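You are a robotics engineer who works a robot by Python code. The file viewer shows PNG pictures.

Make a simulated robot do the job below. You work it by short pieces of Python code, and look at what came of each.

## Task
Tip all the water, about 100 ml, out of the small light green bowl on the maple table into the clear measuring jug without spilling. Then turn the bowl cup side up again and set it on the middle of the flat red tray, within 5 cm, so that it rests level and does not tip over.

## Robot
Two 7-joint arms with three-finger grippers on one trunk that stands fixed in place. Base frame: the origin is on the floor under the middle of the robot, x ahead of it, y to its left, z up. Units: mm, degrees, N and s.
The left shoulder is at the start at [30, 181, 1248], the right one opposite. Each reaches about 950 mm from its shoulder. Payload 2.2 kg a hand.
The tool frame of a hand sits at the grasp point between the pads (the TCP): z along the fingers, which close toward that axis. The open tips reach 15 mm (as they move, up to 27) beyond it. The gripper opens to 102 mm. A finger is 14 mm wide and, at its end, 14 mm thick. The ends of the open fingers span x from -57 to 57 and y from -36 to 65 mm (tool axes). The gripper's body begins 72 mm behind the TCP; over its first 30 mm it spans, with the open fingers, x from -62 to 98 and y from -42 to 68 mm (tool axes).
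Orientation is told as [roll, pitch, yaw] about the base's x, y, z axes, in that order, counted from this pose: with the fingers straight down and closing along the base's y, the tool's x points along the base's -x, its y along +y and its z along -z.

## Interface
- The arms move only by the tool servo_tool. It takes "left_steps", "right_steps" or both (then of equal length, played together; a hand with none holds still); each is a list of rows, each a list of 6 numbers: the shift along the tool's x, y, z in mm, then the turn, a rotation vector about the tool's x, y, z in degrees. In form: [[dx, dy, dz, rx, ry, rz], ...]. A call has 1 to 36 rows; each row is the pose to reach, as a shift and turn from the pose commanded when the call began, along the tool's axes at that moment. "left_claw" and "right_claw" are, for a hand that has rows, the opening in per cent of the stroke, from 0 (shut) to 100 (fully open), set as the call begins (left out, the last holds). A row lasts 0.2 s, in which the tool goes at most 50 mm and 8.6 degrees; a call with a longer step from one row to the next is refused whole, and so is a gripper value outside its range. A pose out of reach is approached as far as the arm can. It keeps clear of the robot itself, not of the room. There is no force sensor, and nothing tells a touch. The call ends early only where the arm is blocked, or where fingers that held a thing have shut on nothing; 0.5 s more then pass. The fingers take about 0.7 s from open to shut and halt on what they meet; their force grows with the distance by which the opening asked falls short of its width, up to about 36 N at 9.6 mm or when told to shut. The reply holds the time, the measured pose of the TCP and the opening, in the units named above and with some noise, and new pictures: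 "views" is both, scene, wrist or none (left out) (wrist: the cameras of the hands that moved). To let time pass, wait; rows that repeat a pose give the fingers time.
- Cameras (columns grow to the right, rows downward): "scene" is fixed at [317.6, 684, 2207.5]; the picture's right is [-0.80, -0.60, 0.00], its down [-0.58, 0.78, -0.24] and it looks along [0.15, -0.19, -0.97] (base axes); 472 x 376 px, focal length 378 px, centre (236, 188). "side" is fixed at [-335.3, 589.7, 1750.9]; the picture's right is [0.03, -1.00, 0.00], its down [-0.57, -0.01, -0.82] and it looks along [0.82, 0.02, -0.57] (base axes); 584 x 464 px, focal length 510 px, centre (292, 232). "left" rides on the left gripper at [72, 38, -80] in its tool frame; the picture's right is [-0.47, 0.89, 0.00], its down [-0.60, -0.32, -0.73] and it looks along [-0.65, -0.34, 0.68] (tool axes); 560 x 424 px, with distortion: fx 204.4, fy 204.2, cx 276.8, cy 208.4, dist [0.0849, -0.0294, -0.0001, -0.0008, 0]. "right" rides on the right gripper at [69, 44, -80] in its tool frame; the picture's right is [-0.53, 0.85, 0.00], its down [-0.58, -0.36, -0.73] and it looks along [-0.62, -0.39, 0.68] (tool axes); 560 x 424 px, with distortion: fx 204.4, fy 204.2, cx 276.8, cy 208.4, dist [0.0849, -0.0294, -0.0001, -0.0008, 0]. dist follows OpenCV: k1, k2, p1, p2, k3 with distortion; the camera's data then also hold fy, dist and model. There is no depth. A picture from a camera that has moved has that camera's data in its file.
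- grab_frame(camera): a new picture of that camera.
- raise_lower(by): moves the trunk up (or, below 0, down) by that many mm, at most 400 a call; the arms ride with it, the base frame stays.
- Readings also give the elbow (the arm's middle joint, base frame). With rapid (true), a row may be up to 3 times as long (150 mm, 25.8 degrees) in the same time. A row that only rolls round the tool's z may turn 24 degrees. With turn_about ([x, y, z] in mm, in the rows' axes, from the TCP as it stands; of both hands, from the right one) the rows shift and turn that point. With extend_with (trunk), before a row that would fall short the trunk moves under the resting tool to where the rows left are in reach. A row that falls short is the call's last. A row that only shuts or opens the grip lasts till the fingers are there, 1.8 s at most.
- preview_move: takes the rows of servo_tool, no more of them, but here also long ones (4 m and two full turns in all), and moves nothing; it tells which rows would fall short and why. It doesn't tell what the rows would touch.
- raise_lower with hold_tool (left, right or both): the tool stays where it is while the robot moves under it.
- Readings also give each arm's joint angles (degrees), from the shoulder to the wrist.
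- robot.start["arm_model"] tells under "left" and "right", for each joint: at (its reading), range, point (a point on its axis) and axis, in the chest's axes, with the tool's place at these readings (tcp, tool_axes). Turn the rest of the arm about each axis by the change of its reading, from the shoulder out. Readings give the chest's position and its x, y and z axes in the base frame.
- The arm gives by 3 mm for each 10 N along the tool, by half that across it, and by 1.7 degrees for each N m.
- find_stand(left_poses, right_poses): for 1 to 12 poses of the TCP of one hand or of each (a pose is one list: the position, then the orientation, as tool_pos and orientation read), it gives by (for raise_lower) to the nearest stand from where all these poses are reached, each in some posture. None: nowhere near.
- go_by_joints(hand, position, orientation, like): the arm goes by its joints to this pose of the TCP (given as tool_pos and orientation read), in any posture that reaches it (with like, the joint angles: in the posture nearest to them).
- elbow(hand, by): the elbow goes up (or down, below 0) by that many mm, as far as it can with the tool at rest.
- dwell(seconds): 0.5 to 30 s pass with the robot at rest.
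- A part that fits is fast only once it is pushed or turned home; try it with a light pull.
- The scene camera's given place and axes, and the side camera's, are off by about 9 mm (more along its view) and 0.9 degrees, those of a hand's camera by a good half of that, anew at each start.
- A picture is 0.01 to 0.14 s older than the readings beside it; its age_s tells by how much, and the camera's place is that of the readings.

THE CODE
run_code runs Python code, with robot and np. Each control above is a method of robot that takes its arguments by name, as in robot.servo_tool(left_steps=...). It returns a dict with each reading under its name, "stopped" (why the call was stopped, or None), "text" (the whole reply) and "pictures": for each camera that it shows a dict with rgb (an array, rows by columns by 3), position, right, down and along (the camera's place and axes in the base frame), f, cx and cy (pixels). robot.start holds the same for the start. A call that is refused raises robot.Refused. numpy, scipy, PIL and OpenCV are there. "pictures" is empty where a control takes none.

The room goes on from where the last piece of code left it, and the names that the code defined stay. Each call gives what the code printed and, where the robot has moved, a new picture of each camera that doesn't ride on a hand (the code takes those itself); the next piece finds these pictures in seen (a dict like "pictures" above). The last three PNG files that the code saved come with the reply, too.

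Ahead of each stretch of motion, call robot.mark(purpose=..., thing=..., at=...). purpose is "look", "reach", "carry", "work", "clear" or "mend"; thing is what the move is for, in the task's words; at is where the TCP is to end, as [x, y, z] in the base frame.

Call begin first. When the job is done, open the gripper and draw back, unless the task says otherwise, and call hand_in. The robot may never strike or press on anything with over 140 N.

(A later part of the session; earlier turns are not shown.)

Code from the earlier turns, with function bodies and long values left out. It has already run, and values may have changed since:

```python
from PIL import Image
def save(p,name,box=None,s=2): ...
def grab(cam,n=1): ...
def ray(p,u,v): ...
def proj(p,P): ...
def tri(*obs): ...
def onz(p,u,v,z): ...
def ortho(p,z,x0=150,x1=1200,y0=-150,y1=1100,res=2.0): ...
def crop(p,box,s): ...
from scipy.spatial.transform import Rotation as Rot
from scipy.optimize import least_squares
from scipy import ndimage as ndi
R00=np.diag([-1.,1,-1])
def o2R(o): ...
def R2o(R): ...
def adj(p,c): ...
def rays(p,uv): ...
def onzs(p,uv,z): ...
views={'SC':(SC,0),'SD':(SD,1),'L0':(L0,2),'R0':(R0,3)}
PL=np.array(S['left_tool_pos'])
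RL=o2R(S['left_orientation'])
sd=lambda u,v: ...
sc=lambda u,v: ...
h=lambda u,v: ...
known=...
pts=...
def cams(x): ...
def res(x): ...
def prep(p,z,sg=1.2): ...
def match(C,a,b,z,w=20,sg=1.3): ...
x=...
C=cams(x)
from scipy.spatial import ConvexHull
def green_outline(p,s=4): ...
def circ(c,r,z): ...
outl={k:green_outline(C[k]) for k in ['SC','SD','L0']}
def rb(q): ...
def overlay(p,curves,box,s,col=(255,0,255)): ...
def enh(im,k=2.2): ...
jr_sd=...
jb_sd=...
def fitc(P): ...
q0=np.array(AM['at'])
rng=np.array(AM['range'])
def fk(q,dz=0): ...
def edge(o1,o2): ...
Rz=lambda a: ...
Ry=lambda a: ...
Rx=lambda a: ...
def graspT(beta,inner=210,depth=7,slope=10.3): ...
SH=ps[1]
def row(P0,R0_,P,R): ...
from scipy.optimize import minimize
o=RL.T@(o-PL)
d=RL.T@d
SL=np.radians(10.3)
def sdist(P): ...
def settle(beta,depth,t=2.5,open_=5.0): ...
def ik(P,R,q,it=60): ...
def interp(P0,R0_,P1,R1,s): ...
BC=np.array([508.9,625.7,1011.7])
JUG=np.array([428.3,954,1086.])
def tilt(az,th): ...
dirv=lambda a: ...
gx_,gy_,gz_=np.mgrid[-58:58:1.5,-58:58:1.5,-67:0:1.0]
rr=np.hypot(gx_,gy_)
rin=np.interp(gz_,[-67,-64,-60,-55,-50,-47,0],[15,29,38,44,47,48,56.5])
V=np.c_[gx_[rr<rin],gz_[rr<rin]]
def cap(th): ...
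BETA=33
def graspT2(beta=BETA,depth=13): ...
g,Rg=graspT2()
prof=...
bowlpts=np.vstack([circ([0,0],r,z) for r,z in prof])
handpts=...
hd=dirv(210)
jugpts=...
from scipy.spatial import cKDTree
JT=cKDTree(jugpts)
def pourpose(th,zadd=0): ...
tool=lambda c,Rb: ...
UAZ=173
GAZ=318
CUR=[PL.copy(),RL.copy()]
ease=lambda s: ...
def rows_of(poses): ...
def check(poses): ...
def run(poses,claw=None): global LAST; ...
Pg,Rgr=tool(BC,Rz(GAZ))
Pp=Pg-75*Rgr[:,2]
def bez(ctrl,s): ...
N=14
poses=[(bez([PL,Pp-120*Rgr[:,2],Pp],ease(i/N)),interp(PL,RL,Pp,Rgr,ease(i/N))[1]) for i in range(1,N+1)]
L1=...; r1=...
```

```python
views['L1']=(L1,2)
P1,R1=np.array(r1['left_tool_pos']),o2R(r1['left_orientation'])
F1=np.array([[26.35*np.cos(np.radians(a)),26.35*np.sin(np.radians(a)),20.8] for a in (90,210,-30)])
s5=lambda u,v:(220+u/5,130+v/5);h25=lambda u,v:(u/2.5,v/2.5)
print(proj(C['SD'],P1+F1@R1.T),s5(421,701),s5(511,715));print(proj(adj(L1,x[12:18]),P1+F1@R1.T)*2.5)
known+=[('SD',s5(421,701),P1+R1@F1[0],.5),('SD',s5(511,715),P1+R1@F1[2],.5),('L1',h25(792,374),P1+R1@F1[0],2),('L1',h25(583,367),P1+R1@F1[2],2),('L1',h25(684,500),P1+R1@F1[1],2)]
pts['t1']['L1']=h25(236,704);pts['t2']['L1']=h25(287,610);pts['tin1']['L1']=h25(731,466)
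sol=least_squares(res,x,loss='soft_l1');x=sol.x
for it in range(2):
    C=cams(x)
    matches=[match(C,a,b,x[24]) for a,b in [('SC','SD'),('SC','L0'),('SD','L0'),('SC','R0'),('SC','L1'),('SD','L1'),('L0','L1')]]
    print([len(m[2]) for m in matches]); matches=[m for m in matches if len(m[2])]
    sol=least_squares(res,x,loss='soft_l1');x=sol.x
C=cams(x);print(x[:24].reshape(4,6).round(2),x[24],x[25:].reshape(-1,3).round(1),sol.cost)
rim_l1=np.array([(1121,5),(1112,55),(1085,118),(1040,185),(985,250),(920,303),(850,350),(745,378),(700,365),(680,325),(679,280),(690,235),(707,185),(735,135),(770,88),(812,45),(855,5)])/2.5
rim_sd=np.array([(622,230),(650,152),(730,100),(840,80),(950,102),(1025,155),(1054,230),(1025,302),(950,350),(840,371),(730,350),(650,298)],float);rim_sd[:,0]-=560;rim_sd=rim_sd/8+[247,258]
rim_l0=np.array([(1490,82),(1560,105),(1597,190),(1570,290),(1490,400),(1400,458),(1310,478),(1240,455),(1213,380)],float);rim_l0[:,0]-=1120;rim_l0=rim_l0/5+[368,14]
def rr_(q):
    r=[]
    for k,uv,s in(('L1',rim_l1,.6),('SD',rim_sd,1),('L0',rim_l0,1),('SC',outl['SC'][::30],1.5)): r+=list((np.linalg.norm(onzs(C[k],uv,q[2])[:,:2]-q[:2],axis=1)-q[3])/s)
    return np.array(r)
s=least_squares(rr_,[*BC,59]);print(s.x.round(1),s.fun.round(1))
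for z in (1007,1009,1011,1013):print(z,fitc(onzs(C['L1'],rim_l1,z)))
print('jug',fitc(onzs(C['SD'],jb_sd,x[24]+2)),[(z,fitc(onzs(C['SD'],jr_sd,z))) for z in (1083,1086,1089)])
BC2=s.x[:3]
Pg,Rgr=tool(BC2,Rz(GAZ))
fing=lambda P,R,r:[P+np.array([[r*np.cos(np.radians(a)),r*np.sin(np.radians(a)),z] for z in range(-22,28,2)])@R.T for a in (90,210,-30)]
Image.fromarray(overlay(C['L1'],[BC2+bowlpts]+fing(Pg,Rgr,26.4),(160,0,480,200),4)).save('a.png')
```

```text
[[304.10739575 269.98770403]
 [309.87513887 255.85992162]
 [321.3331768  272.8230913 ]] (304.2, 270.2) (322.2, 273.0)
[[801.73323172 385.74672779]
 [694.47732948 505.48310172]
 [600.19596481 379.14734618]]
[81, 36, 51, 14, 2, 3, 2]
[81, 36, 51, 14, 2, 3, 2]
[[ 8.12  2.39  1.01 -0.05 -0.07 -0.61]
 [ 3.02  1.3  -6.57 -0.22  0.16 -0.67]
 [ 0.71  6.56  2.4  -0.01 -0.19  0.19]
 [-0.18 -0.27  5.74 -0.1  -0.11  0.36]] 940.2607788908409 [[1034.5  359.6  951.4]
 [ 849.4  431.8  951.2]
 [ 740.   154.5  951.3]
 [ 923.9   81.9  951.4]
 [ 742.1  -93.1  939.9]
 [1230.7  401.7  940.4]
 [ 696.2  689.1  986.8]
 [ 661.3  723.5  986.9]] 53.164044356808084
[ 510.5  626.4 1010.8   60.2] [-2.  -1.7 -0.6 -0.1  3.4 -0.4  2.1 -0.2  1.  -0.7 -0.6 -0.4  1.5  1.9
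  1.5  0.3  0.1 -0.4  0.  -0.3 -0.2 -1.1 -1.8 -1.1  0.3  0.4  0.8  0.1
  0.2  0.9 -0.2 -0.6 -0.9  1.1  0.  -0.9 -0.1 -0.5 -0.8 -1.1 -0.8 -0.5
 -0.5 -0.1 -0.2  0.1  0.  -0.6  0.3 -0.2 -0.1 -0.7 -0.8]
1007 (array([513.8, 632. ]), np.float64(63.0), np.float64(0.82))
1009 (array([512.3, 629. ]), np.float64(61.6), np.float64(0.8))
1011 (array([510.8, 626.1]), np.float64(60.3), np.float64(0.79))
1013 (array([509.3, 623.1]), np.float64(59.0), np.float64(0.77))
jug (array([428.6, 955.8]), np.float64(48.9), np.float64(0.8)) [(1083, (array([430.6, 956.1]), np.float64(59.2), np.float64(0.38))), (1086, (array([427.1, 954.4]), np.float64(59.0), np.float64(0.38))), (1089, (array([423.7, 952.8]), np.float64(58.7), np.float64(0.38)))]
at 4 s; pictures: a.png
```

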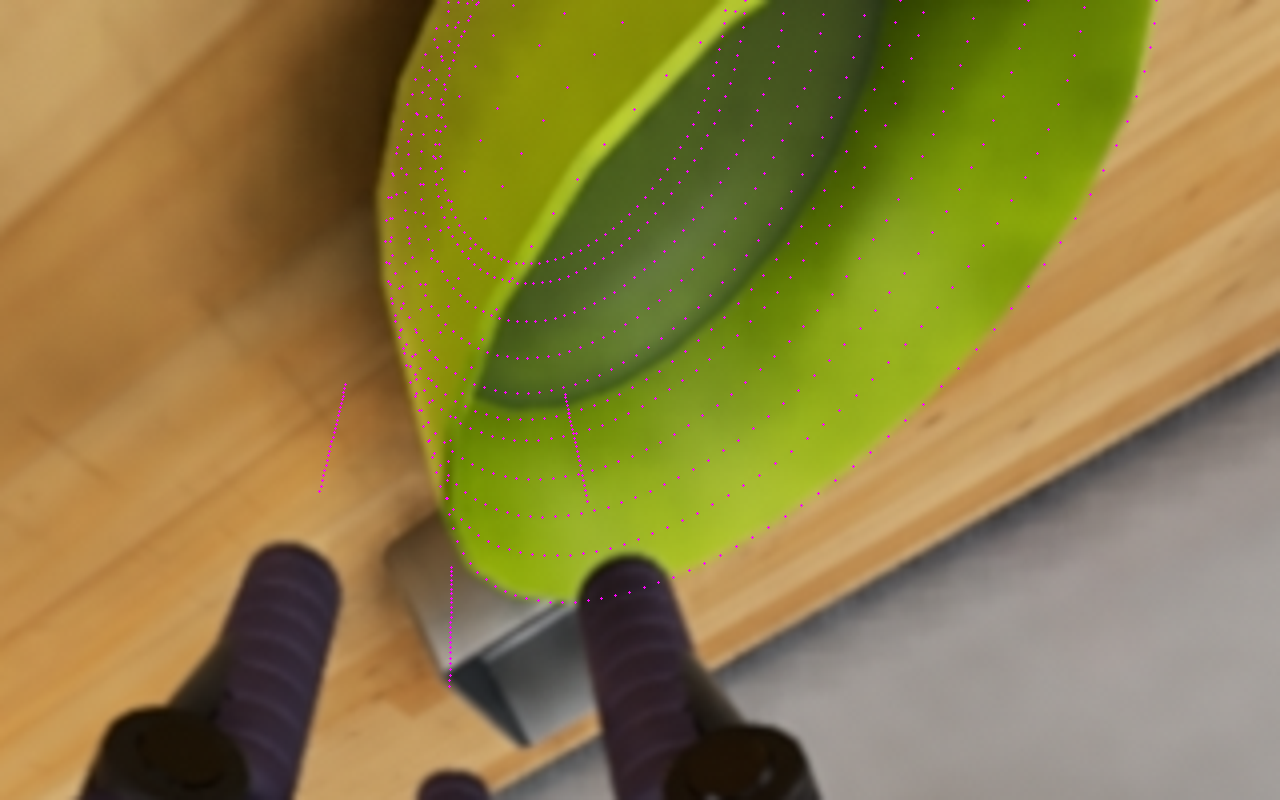

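```python
print('cam in tool',R1.T@(L1['position']-P1))
CUR[:]=[P1,R1]
BC2=np.array([510.6,626.1,1010.5]);Pg,Rgr=tool(BC2,Rz(GAZ))
N=7
poses=[interp(P1,R1,Pg,Rgr,ease(i/N)) for i in range(1,N+1)]
if check(poses):
    robot.mark(purpose='reach',thing='small light green bowl',at=[float(v) for v in Pg])
    r2=run(poses)
    L2=grab('left',3);SD2=grab('side',3);SC2=grab('scene',3)
    P2,R2=np.array(r2['left_tool_pos']),o2R(r2['left_orientation'])
    Image.fromarray(overlay(adj(L2,x[12:18]),[circ(BC2,59.5,BC2[2])]+fing(P2,R2,26.4)+fing(P2,R2,10),(100,0,560,300),3)).save('a.png')
    Image.fromarray(np.hstack([crop(SD2,(240,230,350,340),7),crop(SC2,(155,180,232,257),10)])).save('b.png')
```

```text
cam in tool [ 73.27499517  36.8824133  -79.19616577]
rows 7 max step 17.5 0.1 every row is in reach
t: 6.1
left_tool_pos: [554.2, 586.1, 997.0]
left_orientation: [11.5, -32.3, 43.0]
left_opening: 38.7
left_joint angles: [31.9, 22.1, 39.3, 66.9, -79.7, 31.4, 76.6]
left_elbow: [246.2, 383.7, 1413.9]
right_tool_pos: [489.3, 79.7, 1363.0]
right_orientation: [-0.2, 0.2, 0.0]
right_opening: 99.6
right_joint angles: [-38.5, 32.8, 1.0, 71.6, -15.6, 87.4, 41.0]
right_elbow: [213.7, -142.2, 1570.1]
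left joints allow a turn about the tool's z of: [260.0, -130.0]
trunk travel left (down, up): [-332.0, 208.0]
chest position: [4.5, 2.3, 1246.1]
chest axes: [[1.0, 0.0, -0.0031], [0.0, 1.0, -0.0019], [0.0031, 0.0019, 1.0]]
stopped None err [ 0.7 -1.3 -0.5] [-0.32 -0.11 -0.07]
at 6 s; pictures: scene, side, a.png, b.png
```

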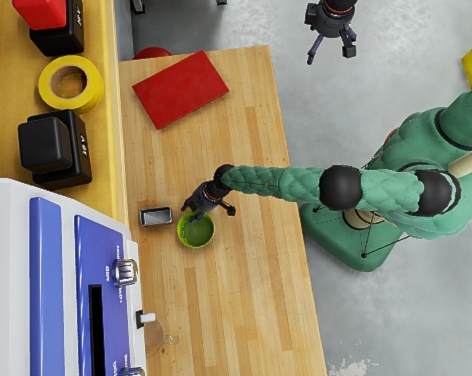

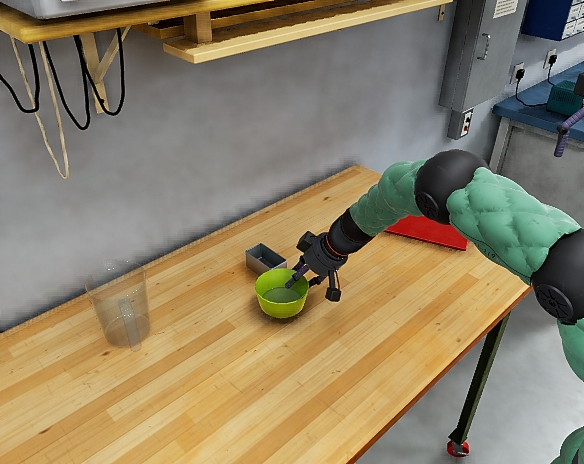

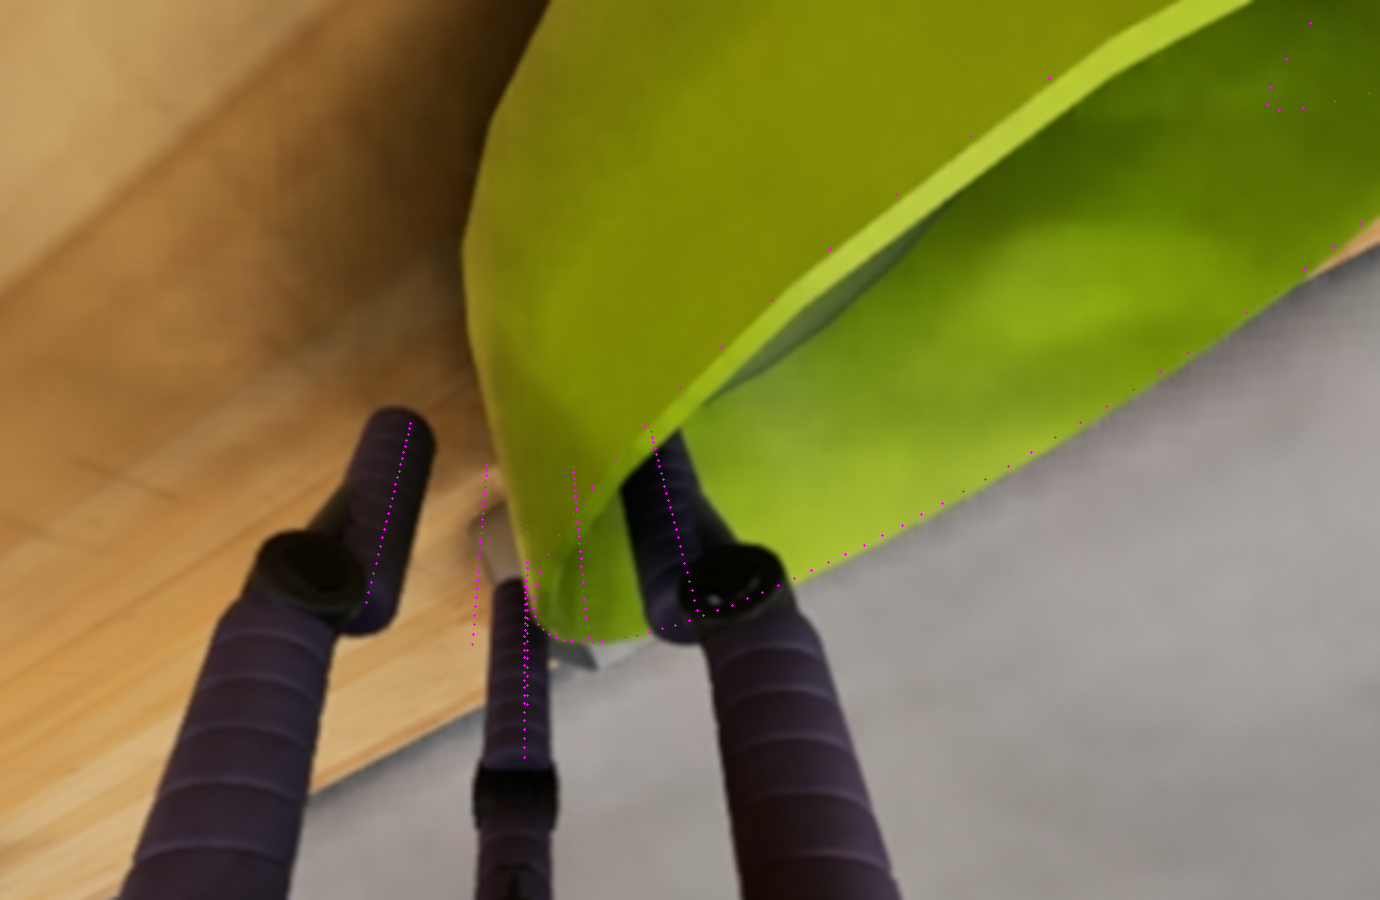

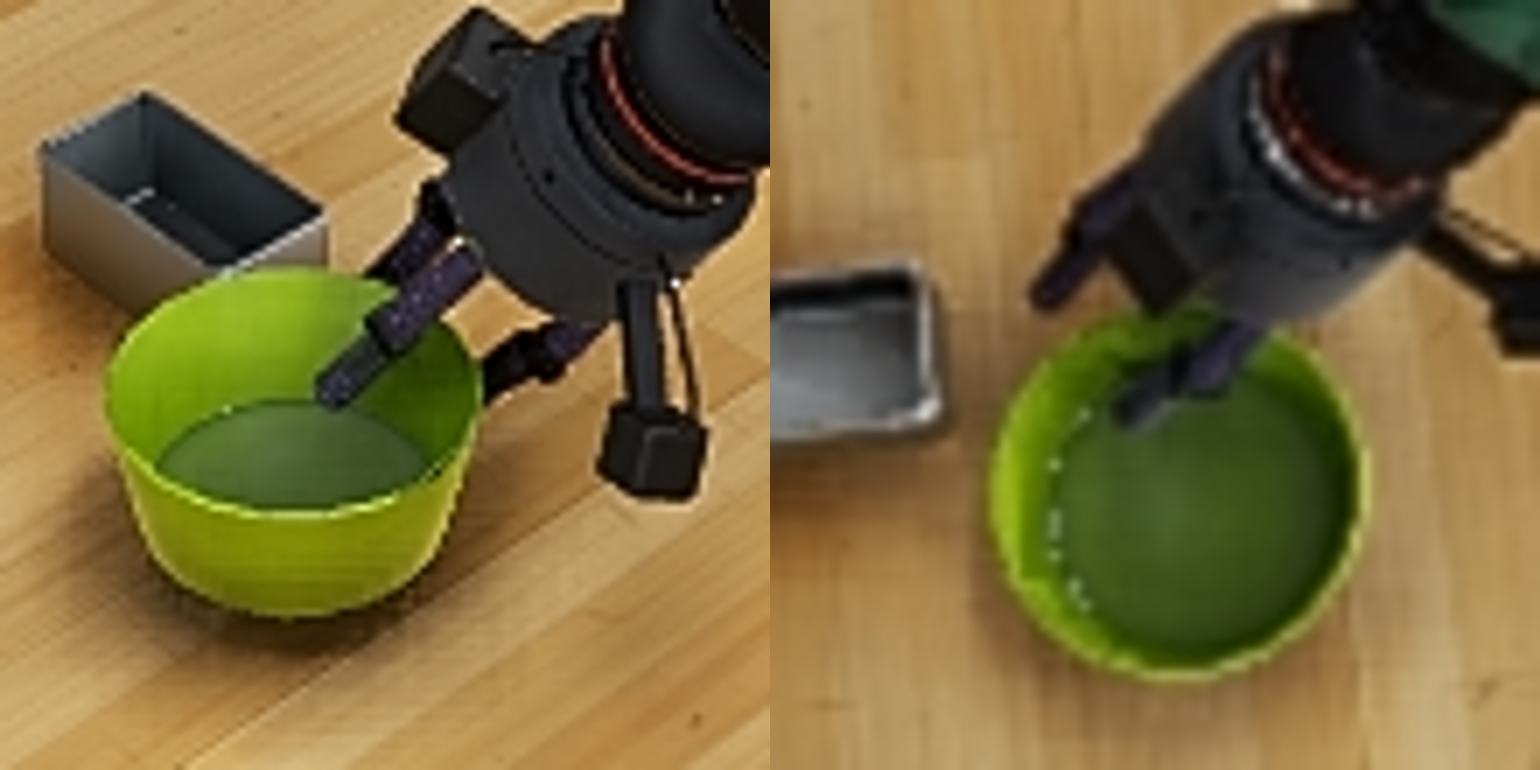

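```python
r3=run([tuple(CUR)],0)
L3=grab('left',3);SD3=grab('side',3);SC3=grab('scene',3)
P3,R3=np.array(r3['left_tool_pos']),o2R(r3['left_orientation'])
Image.fromarray(overlay(adj(L3,x[12:18]),[circ(BC2,59.5,BC2[2])],(100,0,560,300),3)).save('a.png')
Image.fromarray(np.hstack([crop(SD3,(240,230,350,340),7),crop(SC3,(155,180,232,257),10)])).save('b.png')
```

```text
t: 7.1
left_tool_pos: [555.8, 586.4, 997.0]
left_orientation: [11.3, -32.2, 43.3]
left_opening: 9.9
left_joint angles: [32.0, 22.2, 39.2, 67.0, -79.5, 31.2, 76.4]
left_elbow: [243.3, 385.4, 1418.3]
right_tool_pos: [489.5, 79.9, 1362.9]
right_orientation: [-0.2, 0.2, 0.0]
right_opening: 99.6
right_joint angles: [-38.5, 32.8, 0.9, 71.6, -15.6, 87.4, 41.0]
right_elbow: [213.7, -142.2, 1570.1]
left joints allow a turn about the tool's z of: [260.0, -130.0]
trunk travel left (down, up): [-332.0, 208.0]
chest position: [4.7, 2.5, 1246.0]
chest axes: [[1.0, 0.0, -0.0032], [0.0, 1.0, -0.002], [0.0032, 0.002, 1.0]]
stopped None err [ 2.3 -1.  -0.5] [-0.52 -0.16  0.13]
at 8 s; pictures: scene, side, a.png, b.png
```

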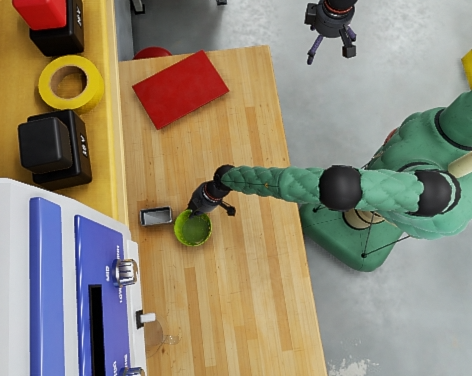

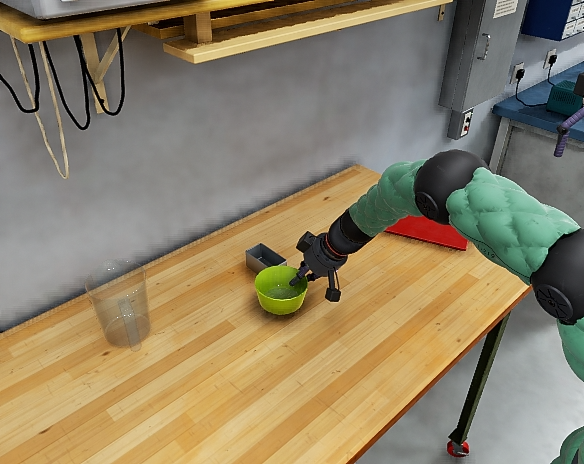

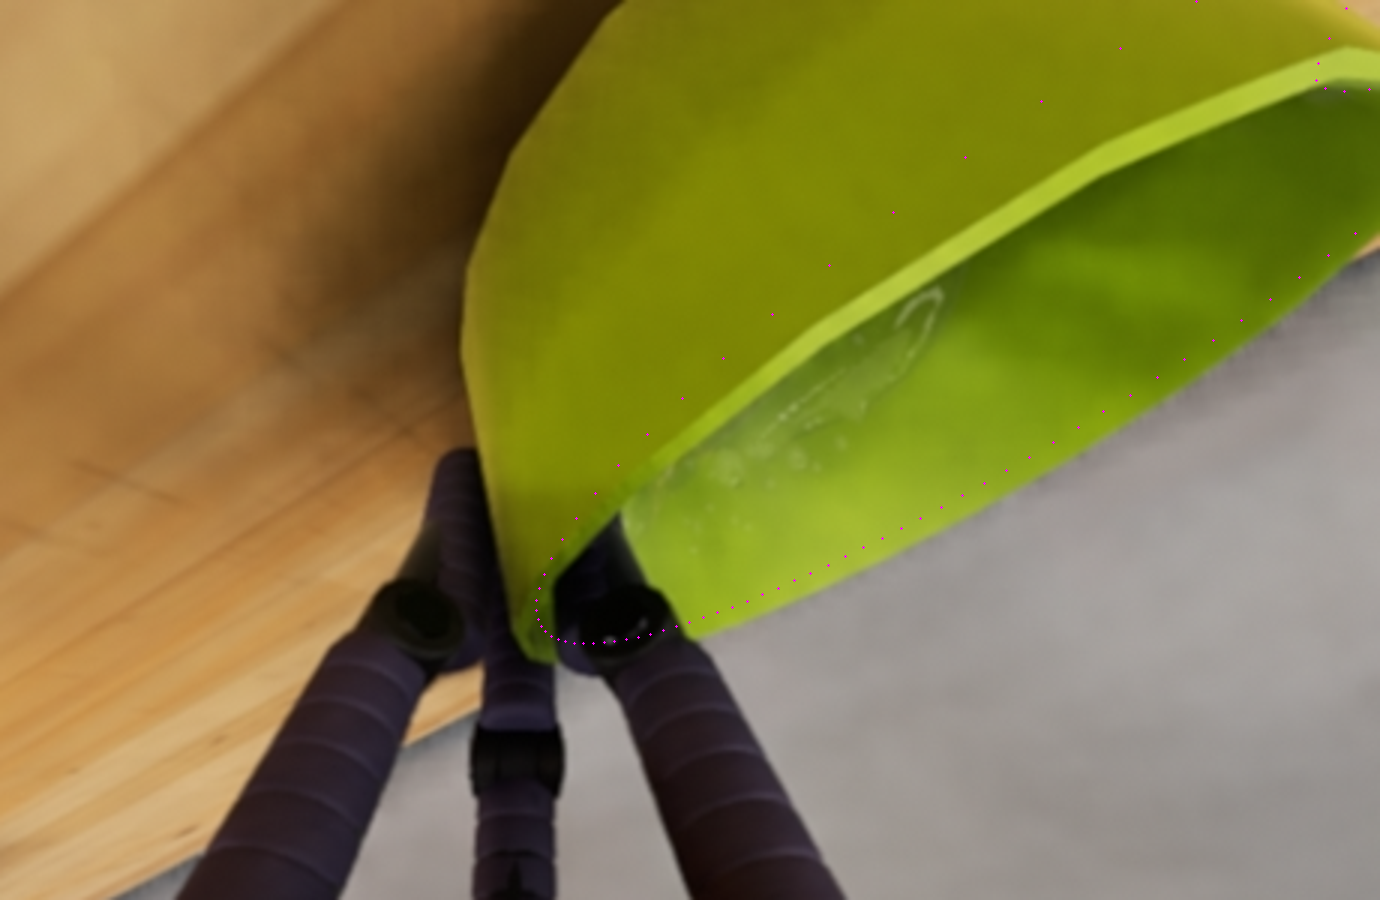

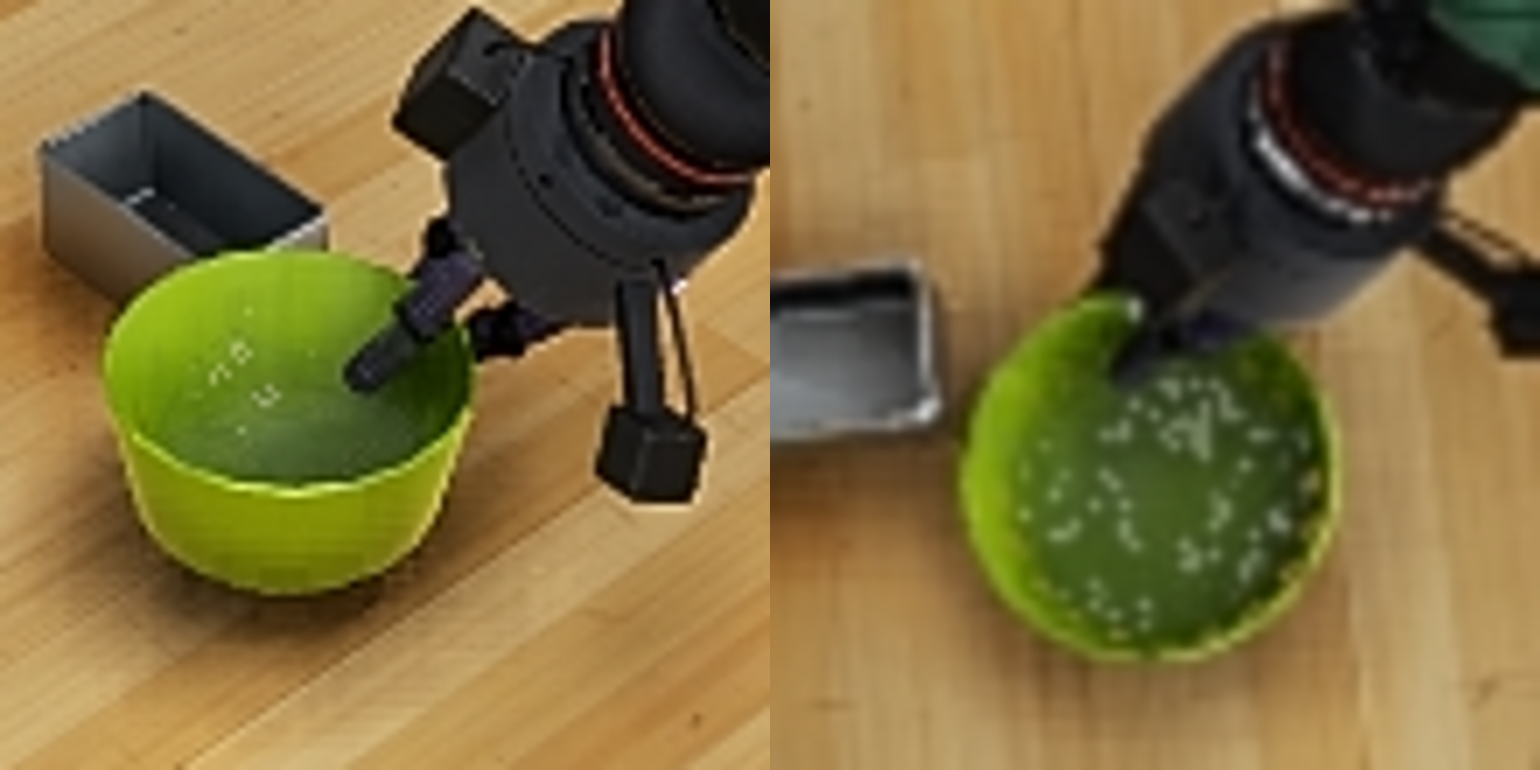

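```python
prof=[(59.8,0),(57.8,-12),(56,-22),(54.2,-32),(52.3,-42),(50.5,-47),(47.5,-52),(42.5,-57),(37.4,-62),(32.3,-67),(29,-70)]
bowlpts=np.vstack([circ([0,0],r,z) for r,z in prof])
def sil(p,step=12):
    o=green_outline(p)[::step];im=p['rgb'].astype(float);H,W=im.shape[:2]
    dark=ndi.binary_dilation((im.max(2)<75)&(im[...,2]>im[...,1]*.7),iterations=3)
    k=[(2<u<W-3 and 2<v<H-3 and not dark[int(v),int(u)]) for u,v in o];return o[k]
def norm_xy(p,D): return np.c_[D@p['right'],D@p['down']]/(D@p['along'])[:,None]
def fitbowl(c0,Rb0,obs,rims=[]):
    pre=[]
    for p,o,s in obs:
        a=c0-35*Rb0[:,2]-p['position'];dist=np.linalg.norm(a);a/=dist;r_=np.cross(p['down'],a);r_/=np.linalg.norm(r_)
        v={'along':a,'right':r_,'down':np.cross(a,r_)};pre.append((p,v,norm_xy(v,rays(p,o)),dist/s))
    def f(q):
        c=c0+q[:3];Rb=Rb0@Rot.from_rotvec(np.radians([q[3],q[4],0])).as_matrix();r=[]
        for p,v,xy,k in pre:
            E=ConvexHull(norm_xy(v,c+bowlpts@Rb.T-p['position'])).equations
            r+=list((xy@E[:,:2].T+E[:,2]).max(1)*k)
        for p,uv,rad,s in rims:
            d=rays(p,uv);t=((c-p['position'])@Rb[:,2])/(d@Rb[:,2]);X=p['position']+d*t[:,None]-c
            r+=list((np.linalg.norm(X,axis=1)-rad)/s)
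        return np.array(r)
    s=least_squares(f,np.zeros(5),loss='cauchy',diff_step=None);q=s.x
    return c0+q[:3],Rb0@Rot.from_rotvec(np.radians([q[3],q[4],0])).as_matrix(),np.median(abs(s.fun))
def look(n=2):
    return adj(grab('left',n),x[12:18]),adj(grab('side',n),x[6:12]),adj(grab('scene',n),x[:6])
l,sd_,sc_=look()
rim3=np.array([(132,440),(200,481),(290,498),(380,482),(445,438)])/7+[240,230]
c3,Rb3,e=fitbowl(BC2,Rz(GAZ),[(l,sil(l,40),1),(sd_,sil(sd_),1),(sc_,sil(sc_),1.5)],[(sd_,rim3,59.8,1)])
print(c3.round(1),Rb3[:,2].round(3),np.degrees(np.arccos(Rb3[2,2])).round(1),e,'lowest',(c3+bowlpts@Rb3.T)[:,2].min())
l2,s2,c2=adj(L2,x[12:18]),adj(SD2,x[6:12]),adj(SC2,x[:6])
cc,Rbb,e=fitbowl(BC2,Rz(GAZ),[(l2,sil(l2,40),1),(s2,sil(s2),1),(c2,sil(c2),1.5)]);print('before',cc.round(1),Rbb[:,2].round(3),e)
print('tcp in bowl',(Rb3.T@(P3-c3)).round(1),'wrist',(Rb3.T@(P3-228.5*R3[:,2]-c3)).round(1))
rimc=lambda c,Rb:[c+circ([0,0],59.8,0)@Rb.T,c+circ([0,0],50.5,-47)@Rb.T]
Image.fromarray(overlay(l,rimc(c3,Rb3),(100,0,560,300),3)).save('a.png')
Image.fromarray(np.hstack([overlay(sd_,rimc(c3,Rb3),(225,230,335,340),7),overlay(sc_,rimc(c3,Rb3),(155,188,232,265),10)])).save('b.png')
```

```text
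[ 520.1  629.4 1012.5] [-0.003 -0.039  0.999] 2.2 0.9575801716004133 lowest 941.4663527020692
before [ 509.6  627.3 1013.3] [0.031 0.016 0.999] 0.8054884218884812
tcp in bowl [ 55.7  -8.5 -14. ] wrist [  85.9 -125.3  180.1]
at 11 s; pictures: a.png, b.png
```

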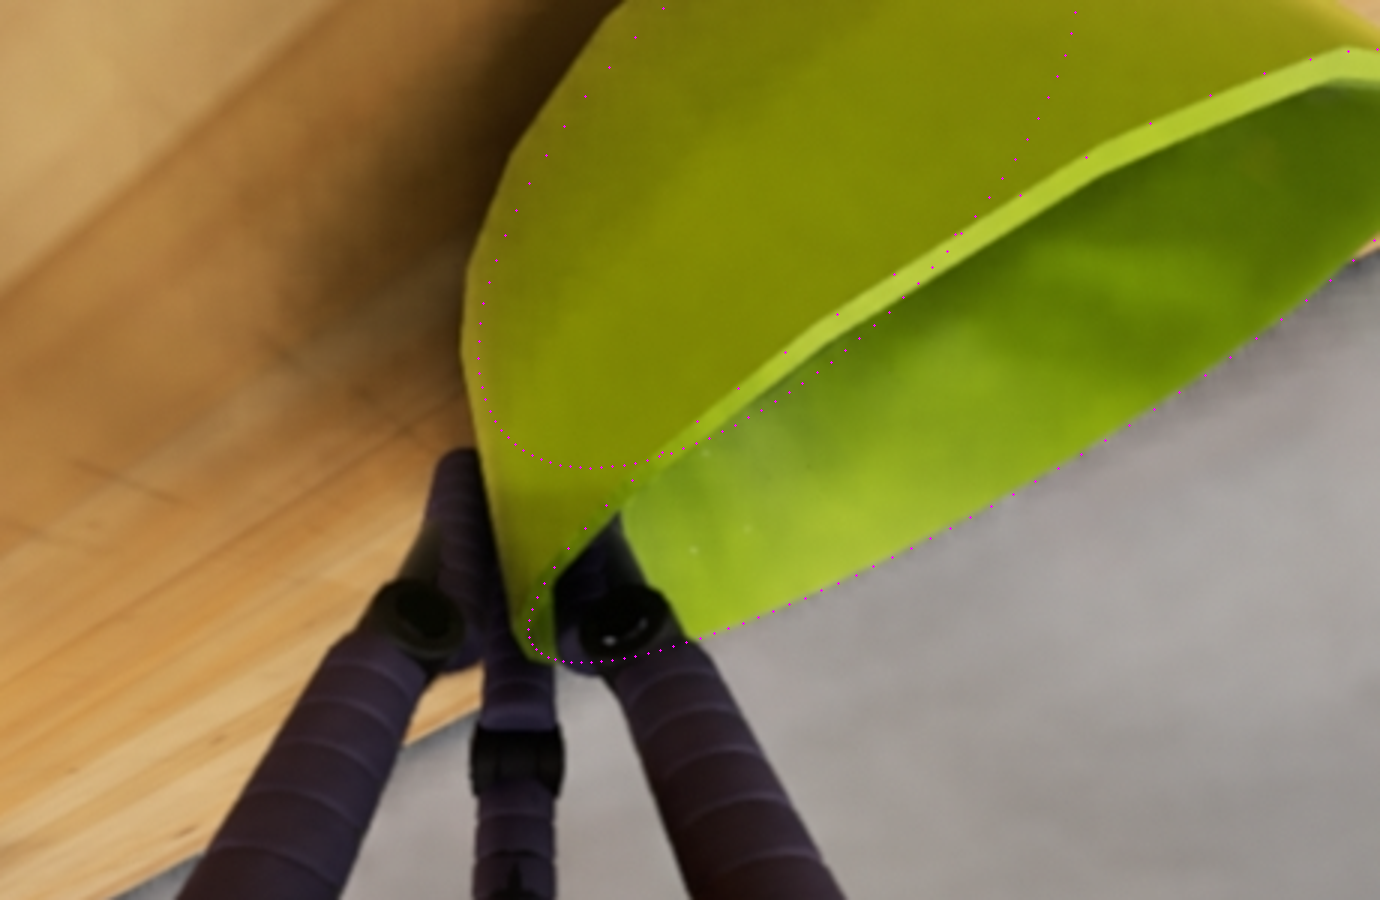

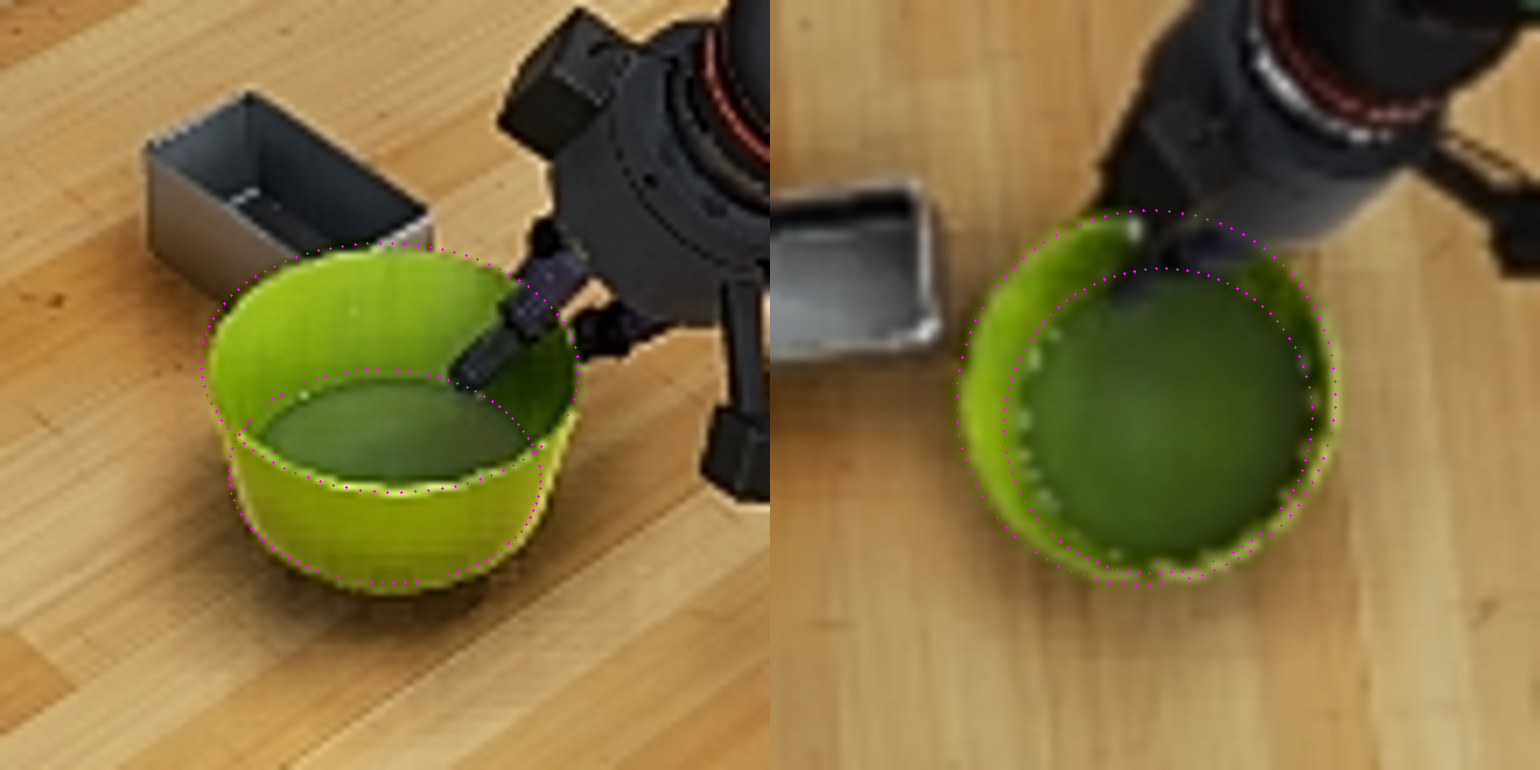

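```python
Lref=l
CUR[:]=[P3,R3]
N=8
Pl=P3+[-4,6,45]
poses=[interp(P3,R3,Pl,R3,ease(i/N)) for i in range(1,N+1)]
g=Rb3.T@(P3-c3);Rg=Rb3.T@R3
if check(poses):
    robot.mark(purpose='carry',thing='small light green bowl',at=[float(v) for v in Pl])
    r4=run(poses)
    P4,R4=np.array(r4['left_tool_pos']),o2R(r4['left_orientation'])
    l,sd_,sc_=look()
    Rb_=R4@Rg.T;c_=P4-Rb_@g
    c4,Rb4,e=fitbowl(c_,Rb_,[(l,sil(l,40),1),(sd_,sil(sd_),1),(sc_,sil(sc_),1.5)])
    print(c_.round(1),c4.round(1),Rb_[:,2].round(3),Rb4[:,2].round(3),e)
    Image.fromarray(np.hstack([crop(Lref,(160,0,560,300),2),crop(l,(160,0,560,300),2)])).save('a.png')
    Image.fromarray(np.hstack([overlay(sd_,rimc(c4,Rb4),(225,220,335,330),7),overlay(sc_,rimc(c4,Rb4),(155,188,232,265),10)])).save('b.png')
```

```text
rows 8 max step 8.7 0.0 every row is in reach
t: 12.9
left_tool_pos: [550.2, 592.7, 1040.4]
left_orientation: [11.3, -32.2, 43.2]
left_opening: 9.4
left_joint angles: [31.4, 18.2, 36.2, 70.5, -74.0, 32.4, 70.3]
left_elbow: [229.6, 381.6, 1445.6]
right_tool_pos: [489.5, 79.9, 1362.9]
right_orientation: [-0.2, 0.2, 0.0]
right_opening: 99.6
right_joint angles: [-38.5, 32.9, 1.0, 71.6, -15.6, 87.4, 41.0]
right_elbow: [213.7, -142.2, 1570.1]
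left joints allow a turn about the tool's z of: [250.0, -130.0]
trunk travel left (down, up): [-332.0, 208.0]
chest position: [4.6, 2.5, 1246.1]
chest axes: [[1.0, 0.0, -0.0032], [0.0, 1.0, -0.002], [0.0032, 0.002, 1.0]]
stopped None err [-1.6  0.3 -1.6] [-0.  -0.  -0.1]
[ 514.5  635.8 1055.9] [ 517.   635.4 1056. ] [-0.003 -0.039  0.999] [ 0.01  -0.05   0.999] 1.0154943843846322
at 13 s; pictures: scene, side, a.png, b.png
```

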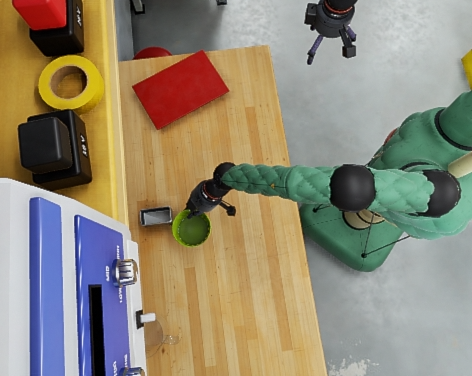

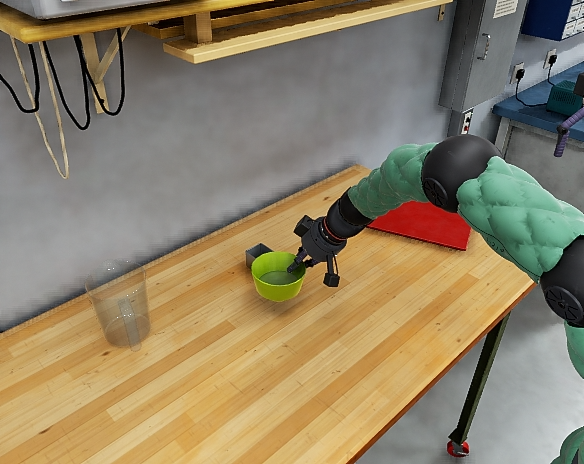

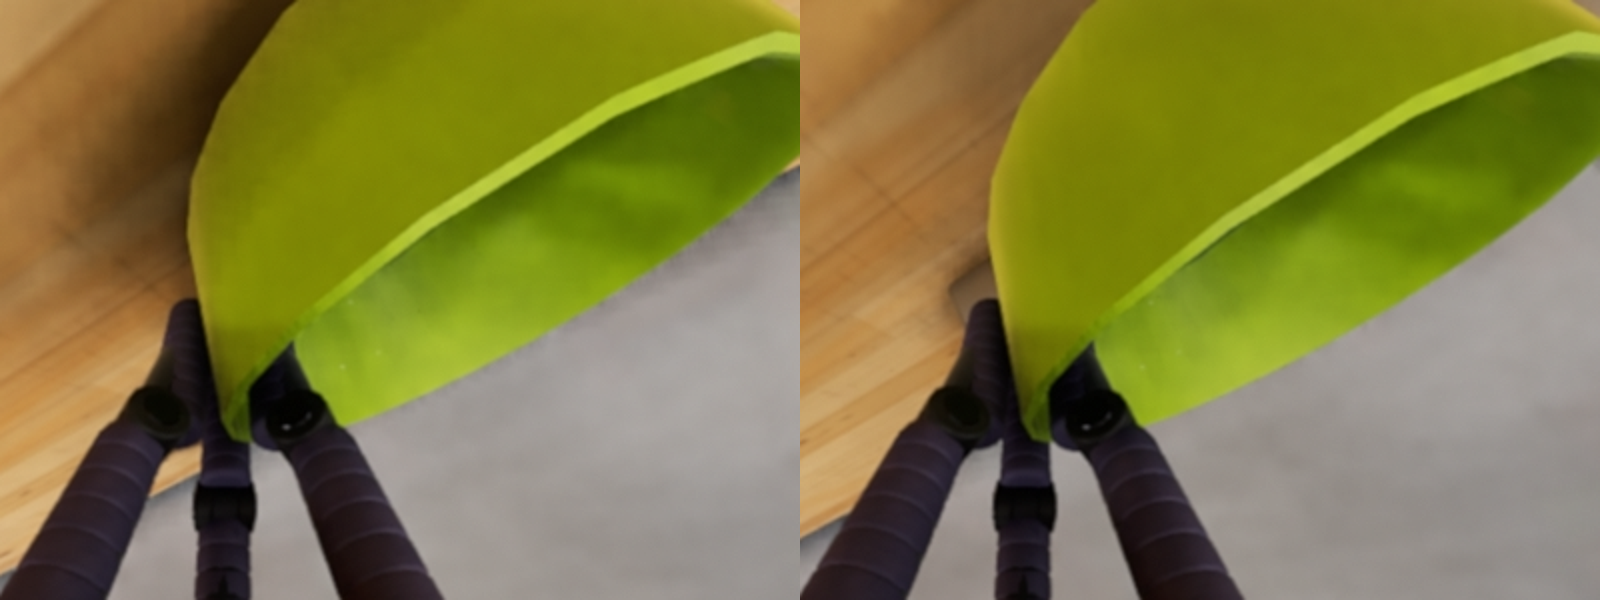

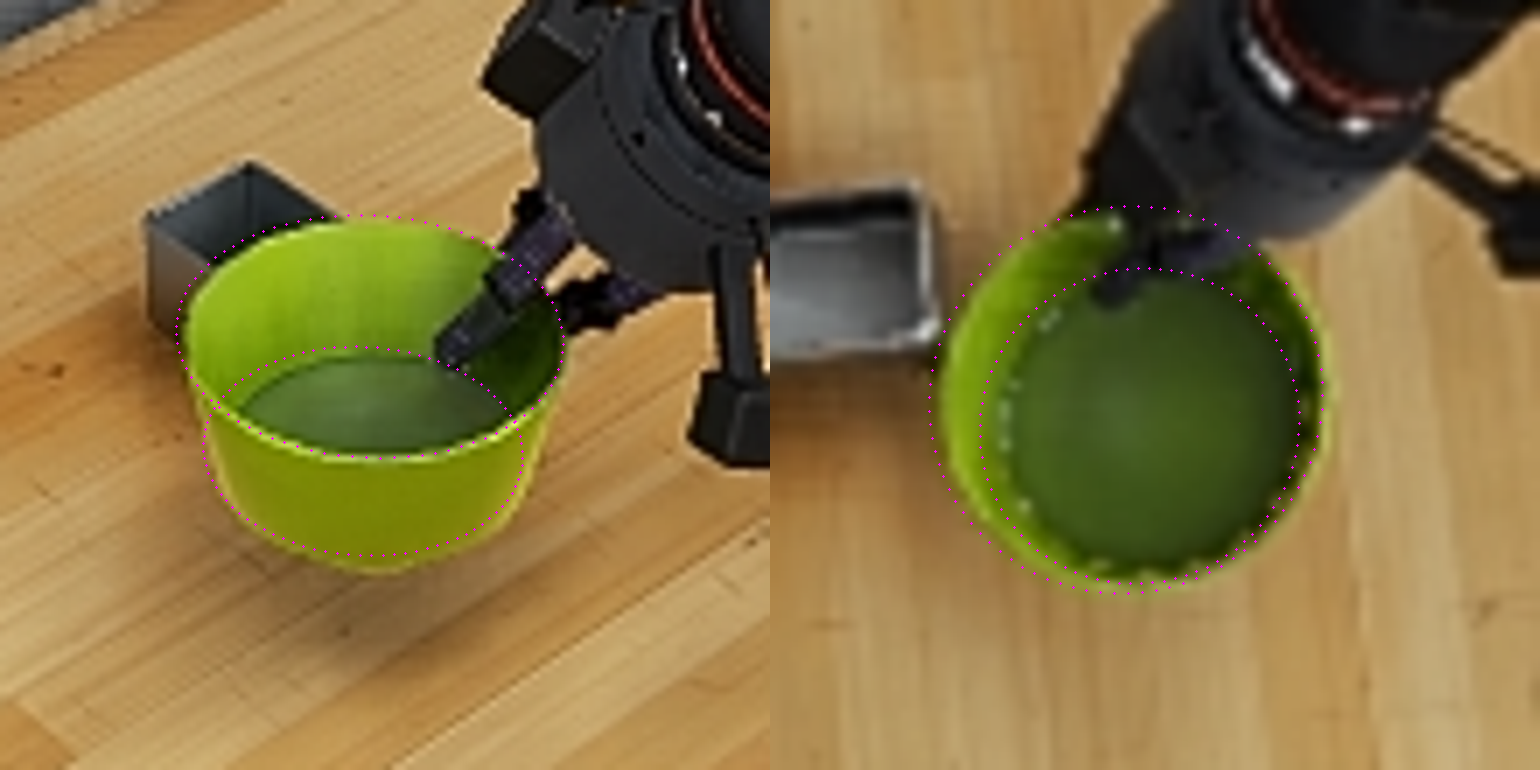

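```python
from scipy.interpolate import PchipInterpolator as PC
JUG=np.array([428.6,955.3,1085.5])
fdu=PC([0,20,30,40,55,80,120],[-45,-28,-17,-8,-4,-5,-3]);fdv=PC([0,20,30,40,50,70,120],[90,50,33,17,8,3,3]);fdz=PC([0,20,40,50,60,70,80,120],[88,73,51,41,32,25,22,24])
def pourpose(th):
    Rb=tilt(UAZ,th)@Rz(GAZ)
    lip=JUG+fdu(th)*dirv(UAZ)+fdv(th)*dirv(UAZ+90)+[0,0,fdz(th)]
    return lip-Rb@(58*dirv(UAZ-GAZ)),Rb
def clr(b):
    Rb=b[1]@Rg.T;c=b[0]-Rb@g
    return np.array([np.linalg.norm(b[0]-228.5*b[1][:,2]-SH),JT.query(c+bowlpts@Rb.T)[0].min(),JT.query(b[0]+handpts@b[1].T)[0].min(),np.degrees(np.arccos(Rb[2,2]))]).round()
print([clr(tool(*pourpose(t))).tolist() for t in (28,35,40,45,50,60,70,80,90,100,110,120)])
CUR[:]=[P4,R4]
cE,RbE=pourpose(28);N=22
poses=[]
for i in range(1,N+1):
    s=ease(i/N);c=bez([c_,c_+[-5,40,90],cE+[20,-120,15],cE],s)
    Rb=tilt(UAZ,28*np.clip((s-.45)/.55,0,1)**1.6)@interp(c_,Rb_,c_,Rz(GAZ),min(1,s*2))[1]
    poses.append(tool(c,Rb))
print([clr(b).tolist() for b in poses[8:]])
ok=check(poses+[tool(*pourpose(t)) for t in np.linspace(34,112,14)])
if ok and min(clr(b)[1] for b in poses)>15:
    robot.mark(purpose='carry',thing='small light green bowl to the clear measuring jug',at=[float(v) for v in poses[-1][0]])
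    r5=run(poses)
    P5,R5=np.array(r5['left_tool_pos']),o2R(r5['left_orientation'])
    l,sd_,sc_=look(3)
    Rb_=R5@Rg.T;c_=P5-Rb_@g
    cvs=rimc(c_,Rb_)[:1]+[circ(JUG,59,JUG[2])]
    Image.fromarray(overlay(l,cvs,(0,0,560,424),2)).save('a.png')
    Image.fromarray(np.hstack([overlay(sd_,cvs,(60,160,240,360),4.5),overlay(sc_,cvs,(100,241,220,376),900/135)])).save('b.png')
```

```text
[[696.0, 23.0, 105.0, 28.0], [694.0, 18.0, 90.0, 35.0], [693.0, 17.0, 80.0, 40.0], [691.0, 16.0, 72.0, 45.0], [689.0, 16.0, 65.0, 50.0], [684.0, 15.0, 54.0, 60.0], [681.0, 17.0, 46.0, 70.0], [679.0, 22.0, 43.0, 80.0], [679.0, 30.0, 41.0, 90.0], [683.0, 37.0, 38.0, 100.0], [689.0, 38.0, 36.0, 110.0], [697.0, 39.0, 30.0, 120.0]]
[[595.0, 150.0, 262.0, 1.0], [608.0, 135.0, 251.0, 0.0], [622.0, 118.0, 238.0, 1.0], [633.0, 102.0, 225.0, 2.0], [643.0, 86.0, 211.0, 5.0], [653.0, 71.0, 195.0, 8.0], [662.0, 58.0, 177.0, 12.0], [670.0, 47.0, 160.0, 15.0], [677.0, 38.0, 145.0, 19.0], [684.0, 32.0, 131.0, 22.0], [689.0, 28.0, 120.0, 24.0], [693.0, 25.0, 112.0, 26.0], [695.0, 23.0, 107.0, 28.0], [696.0, 23.0, 105.0, 28.0]]
rows 36 max step 23.5 6.0 every row is in reach
t: 17.6
left_tool_pos: [532.1, 866.3, 1187.2]
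left_orientation: [-20.6, -44.8, 62.9]
left_opening: 9.4
left_joint angles: [55.2, 41.1, 4.2, 43.7, 16.9, 30.7, -18.4]
left_elbow: [189.2, 484.2, 1400.1]
right_tool_pos: [489.6, 79.9, 1362.9]
right_orientation: [-0.2, 0.2, 0.0]
right_opening: 99.6
right_joint angles: [-38.4, 32.7, 1.0, 71.7, -15.6, 87.4, 40.9]
right_elbow: [216.1, -143.5, 1572.8]
left joints allow a turn about the tool's z of: [150.0, -190.0]
trunk travel left (down, up): [-332.0, 208.0]
chest position: [4.0, 4.1, 1246.8]
chest axes: [[1.0, 0.0, -0.003], [0.0, 1.0, -0.003], [0.003, 0.003, 1.0]]
stopped None err [ 0.7 -0.6  3. ] [ 0.42  0.41 -0.06]
at 18 s; pictures: scene, side, a.png, b.png
```

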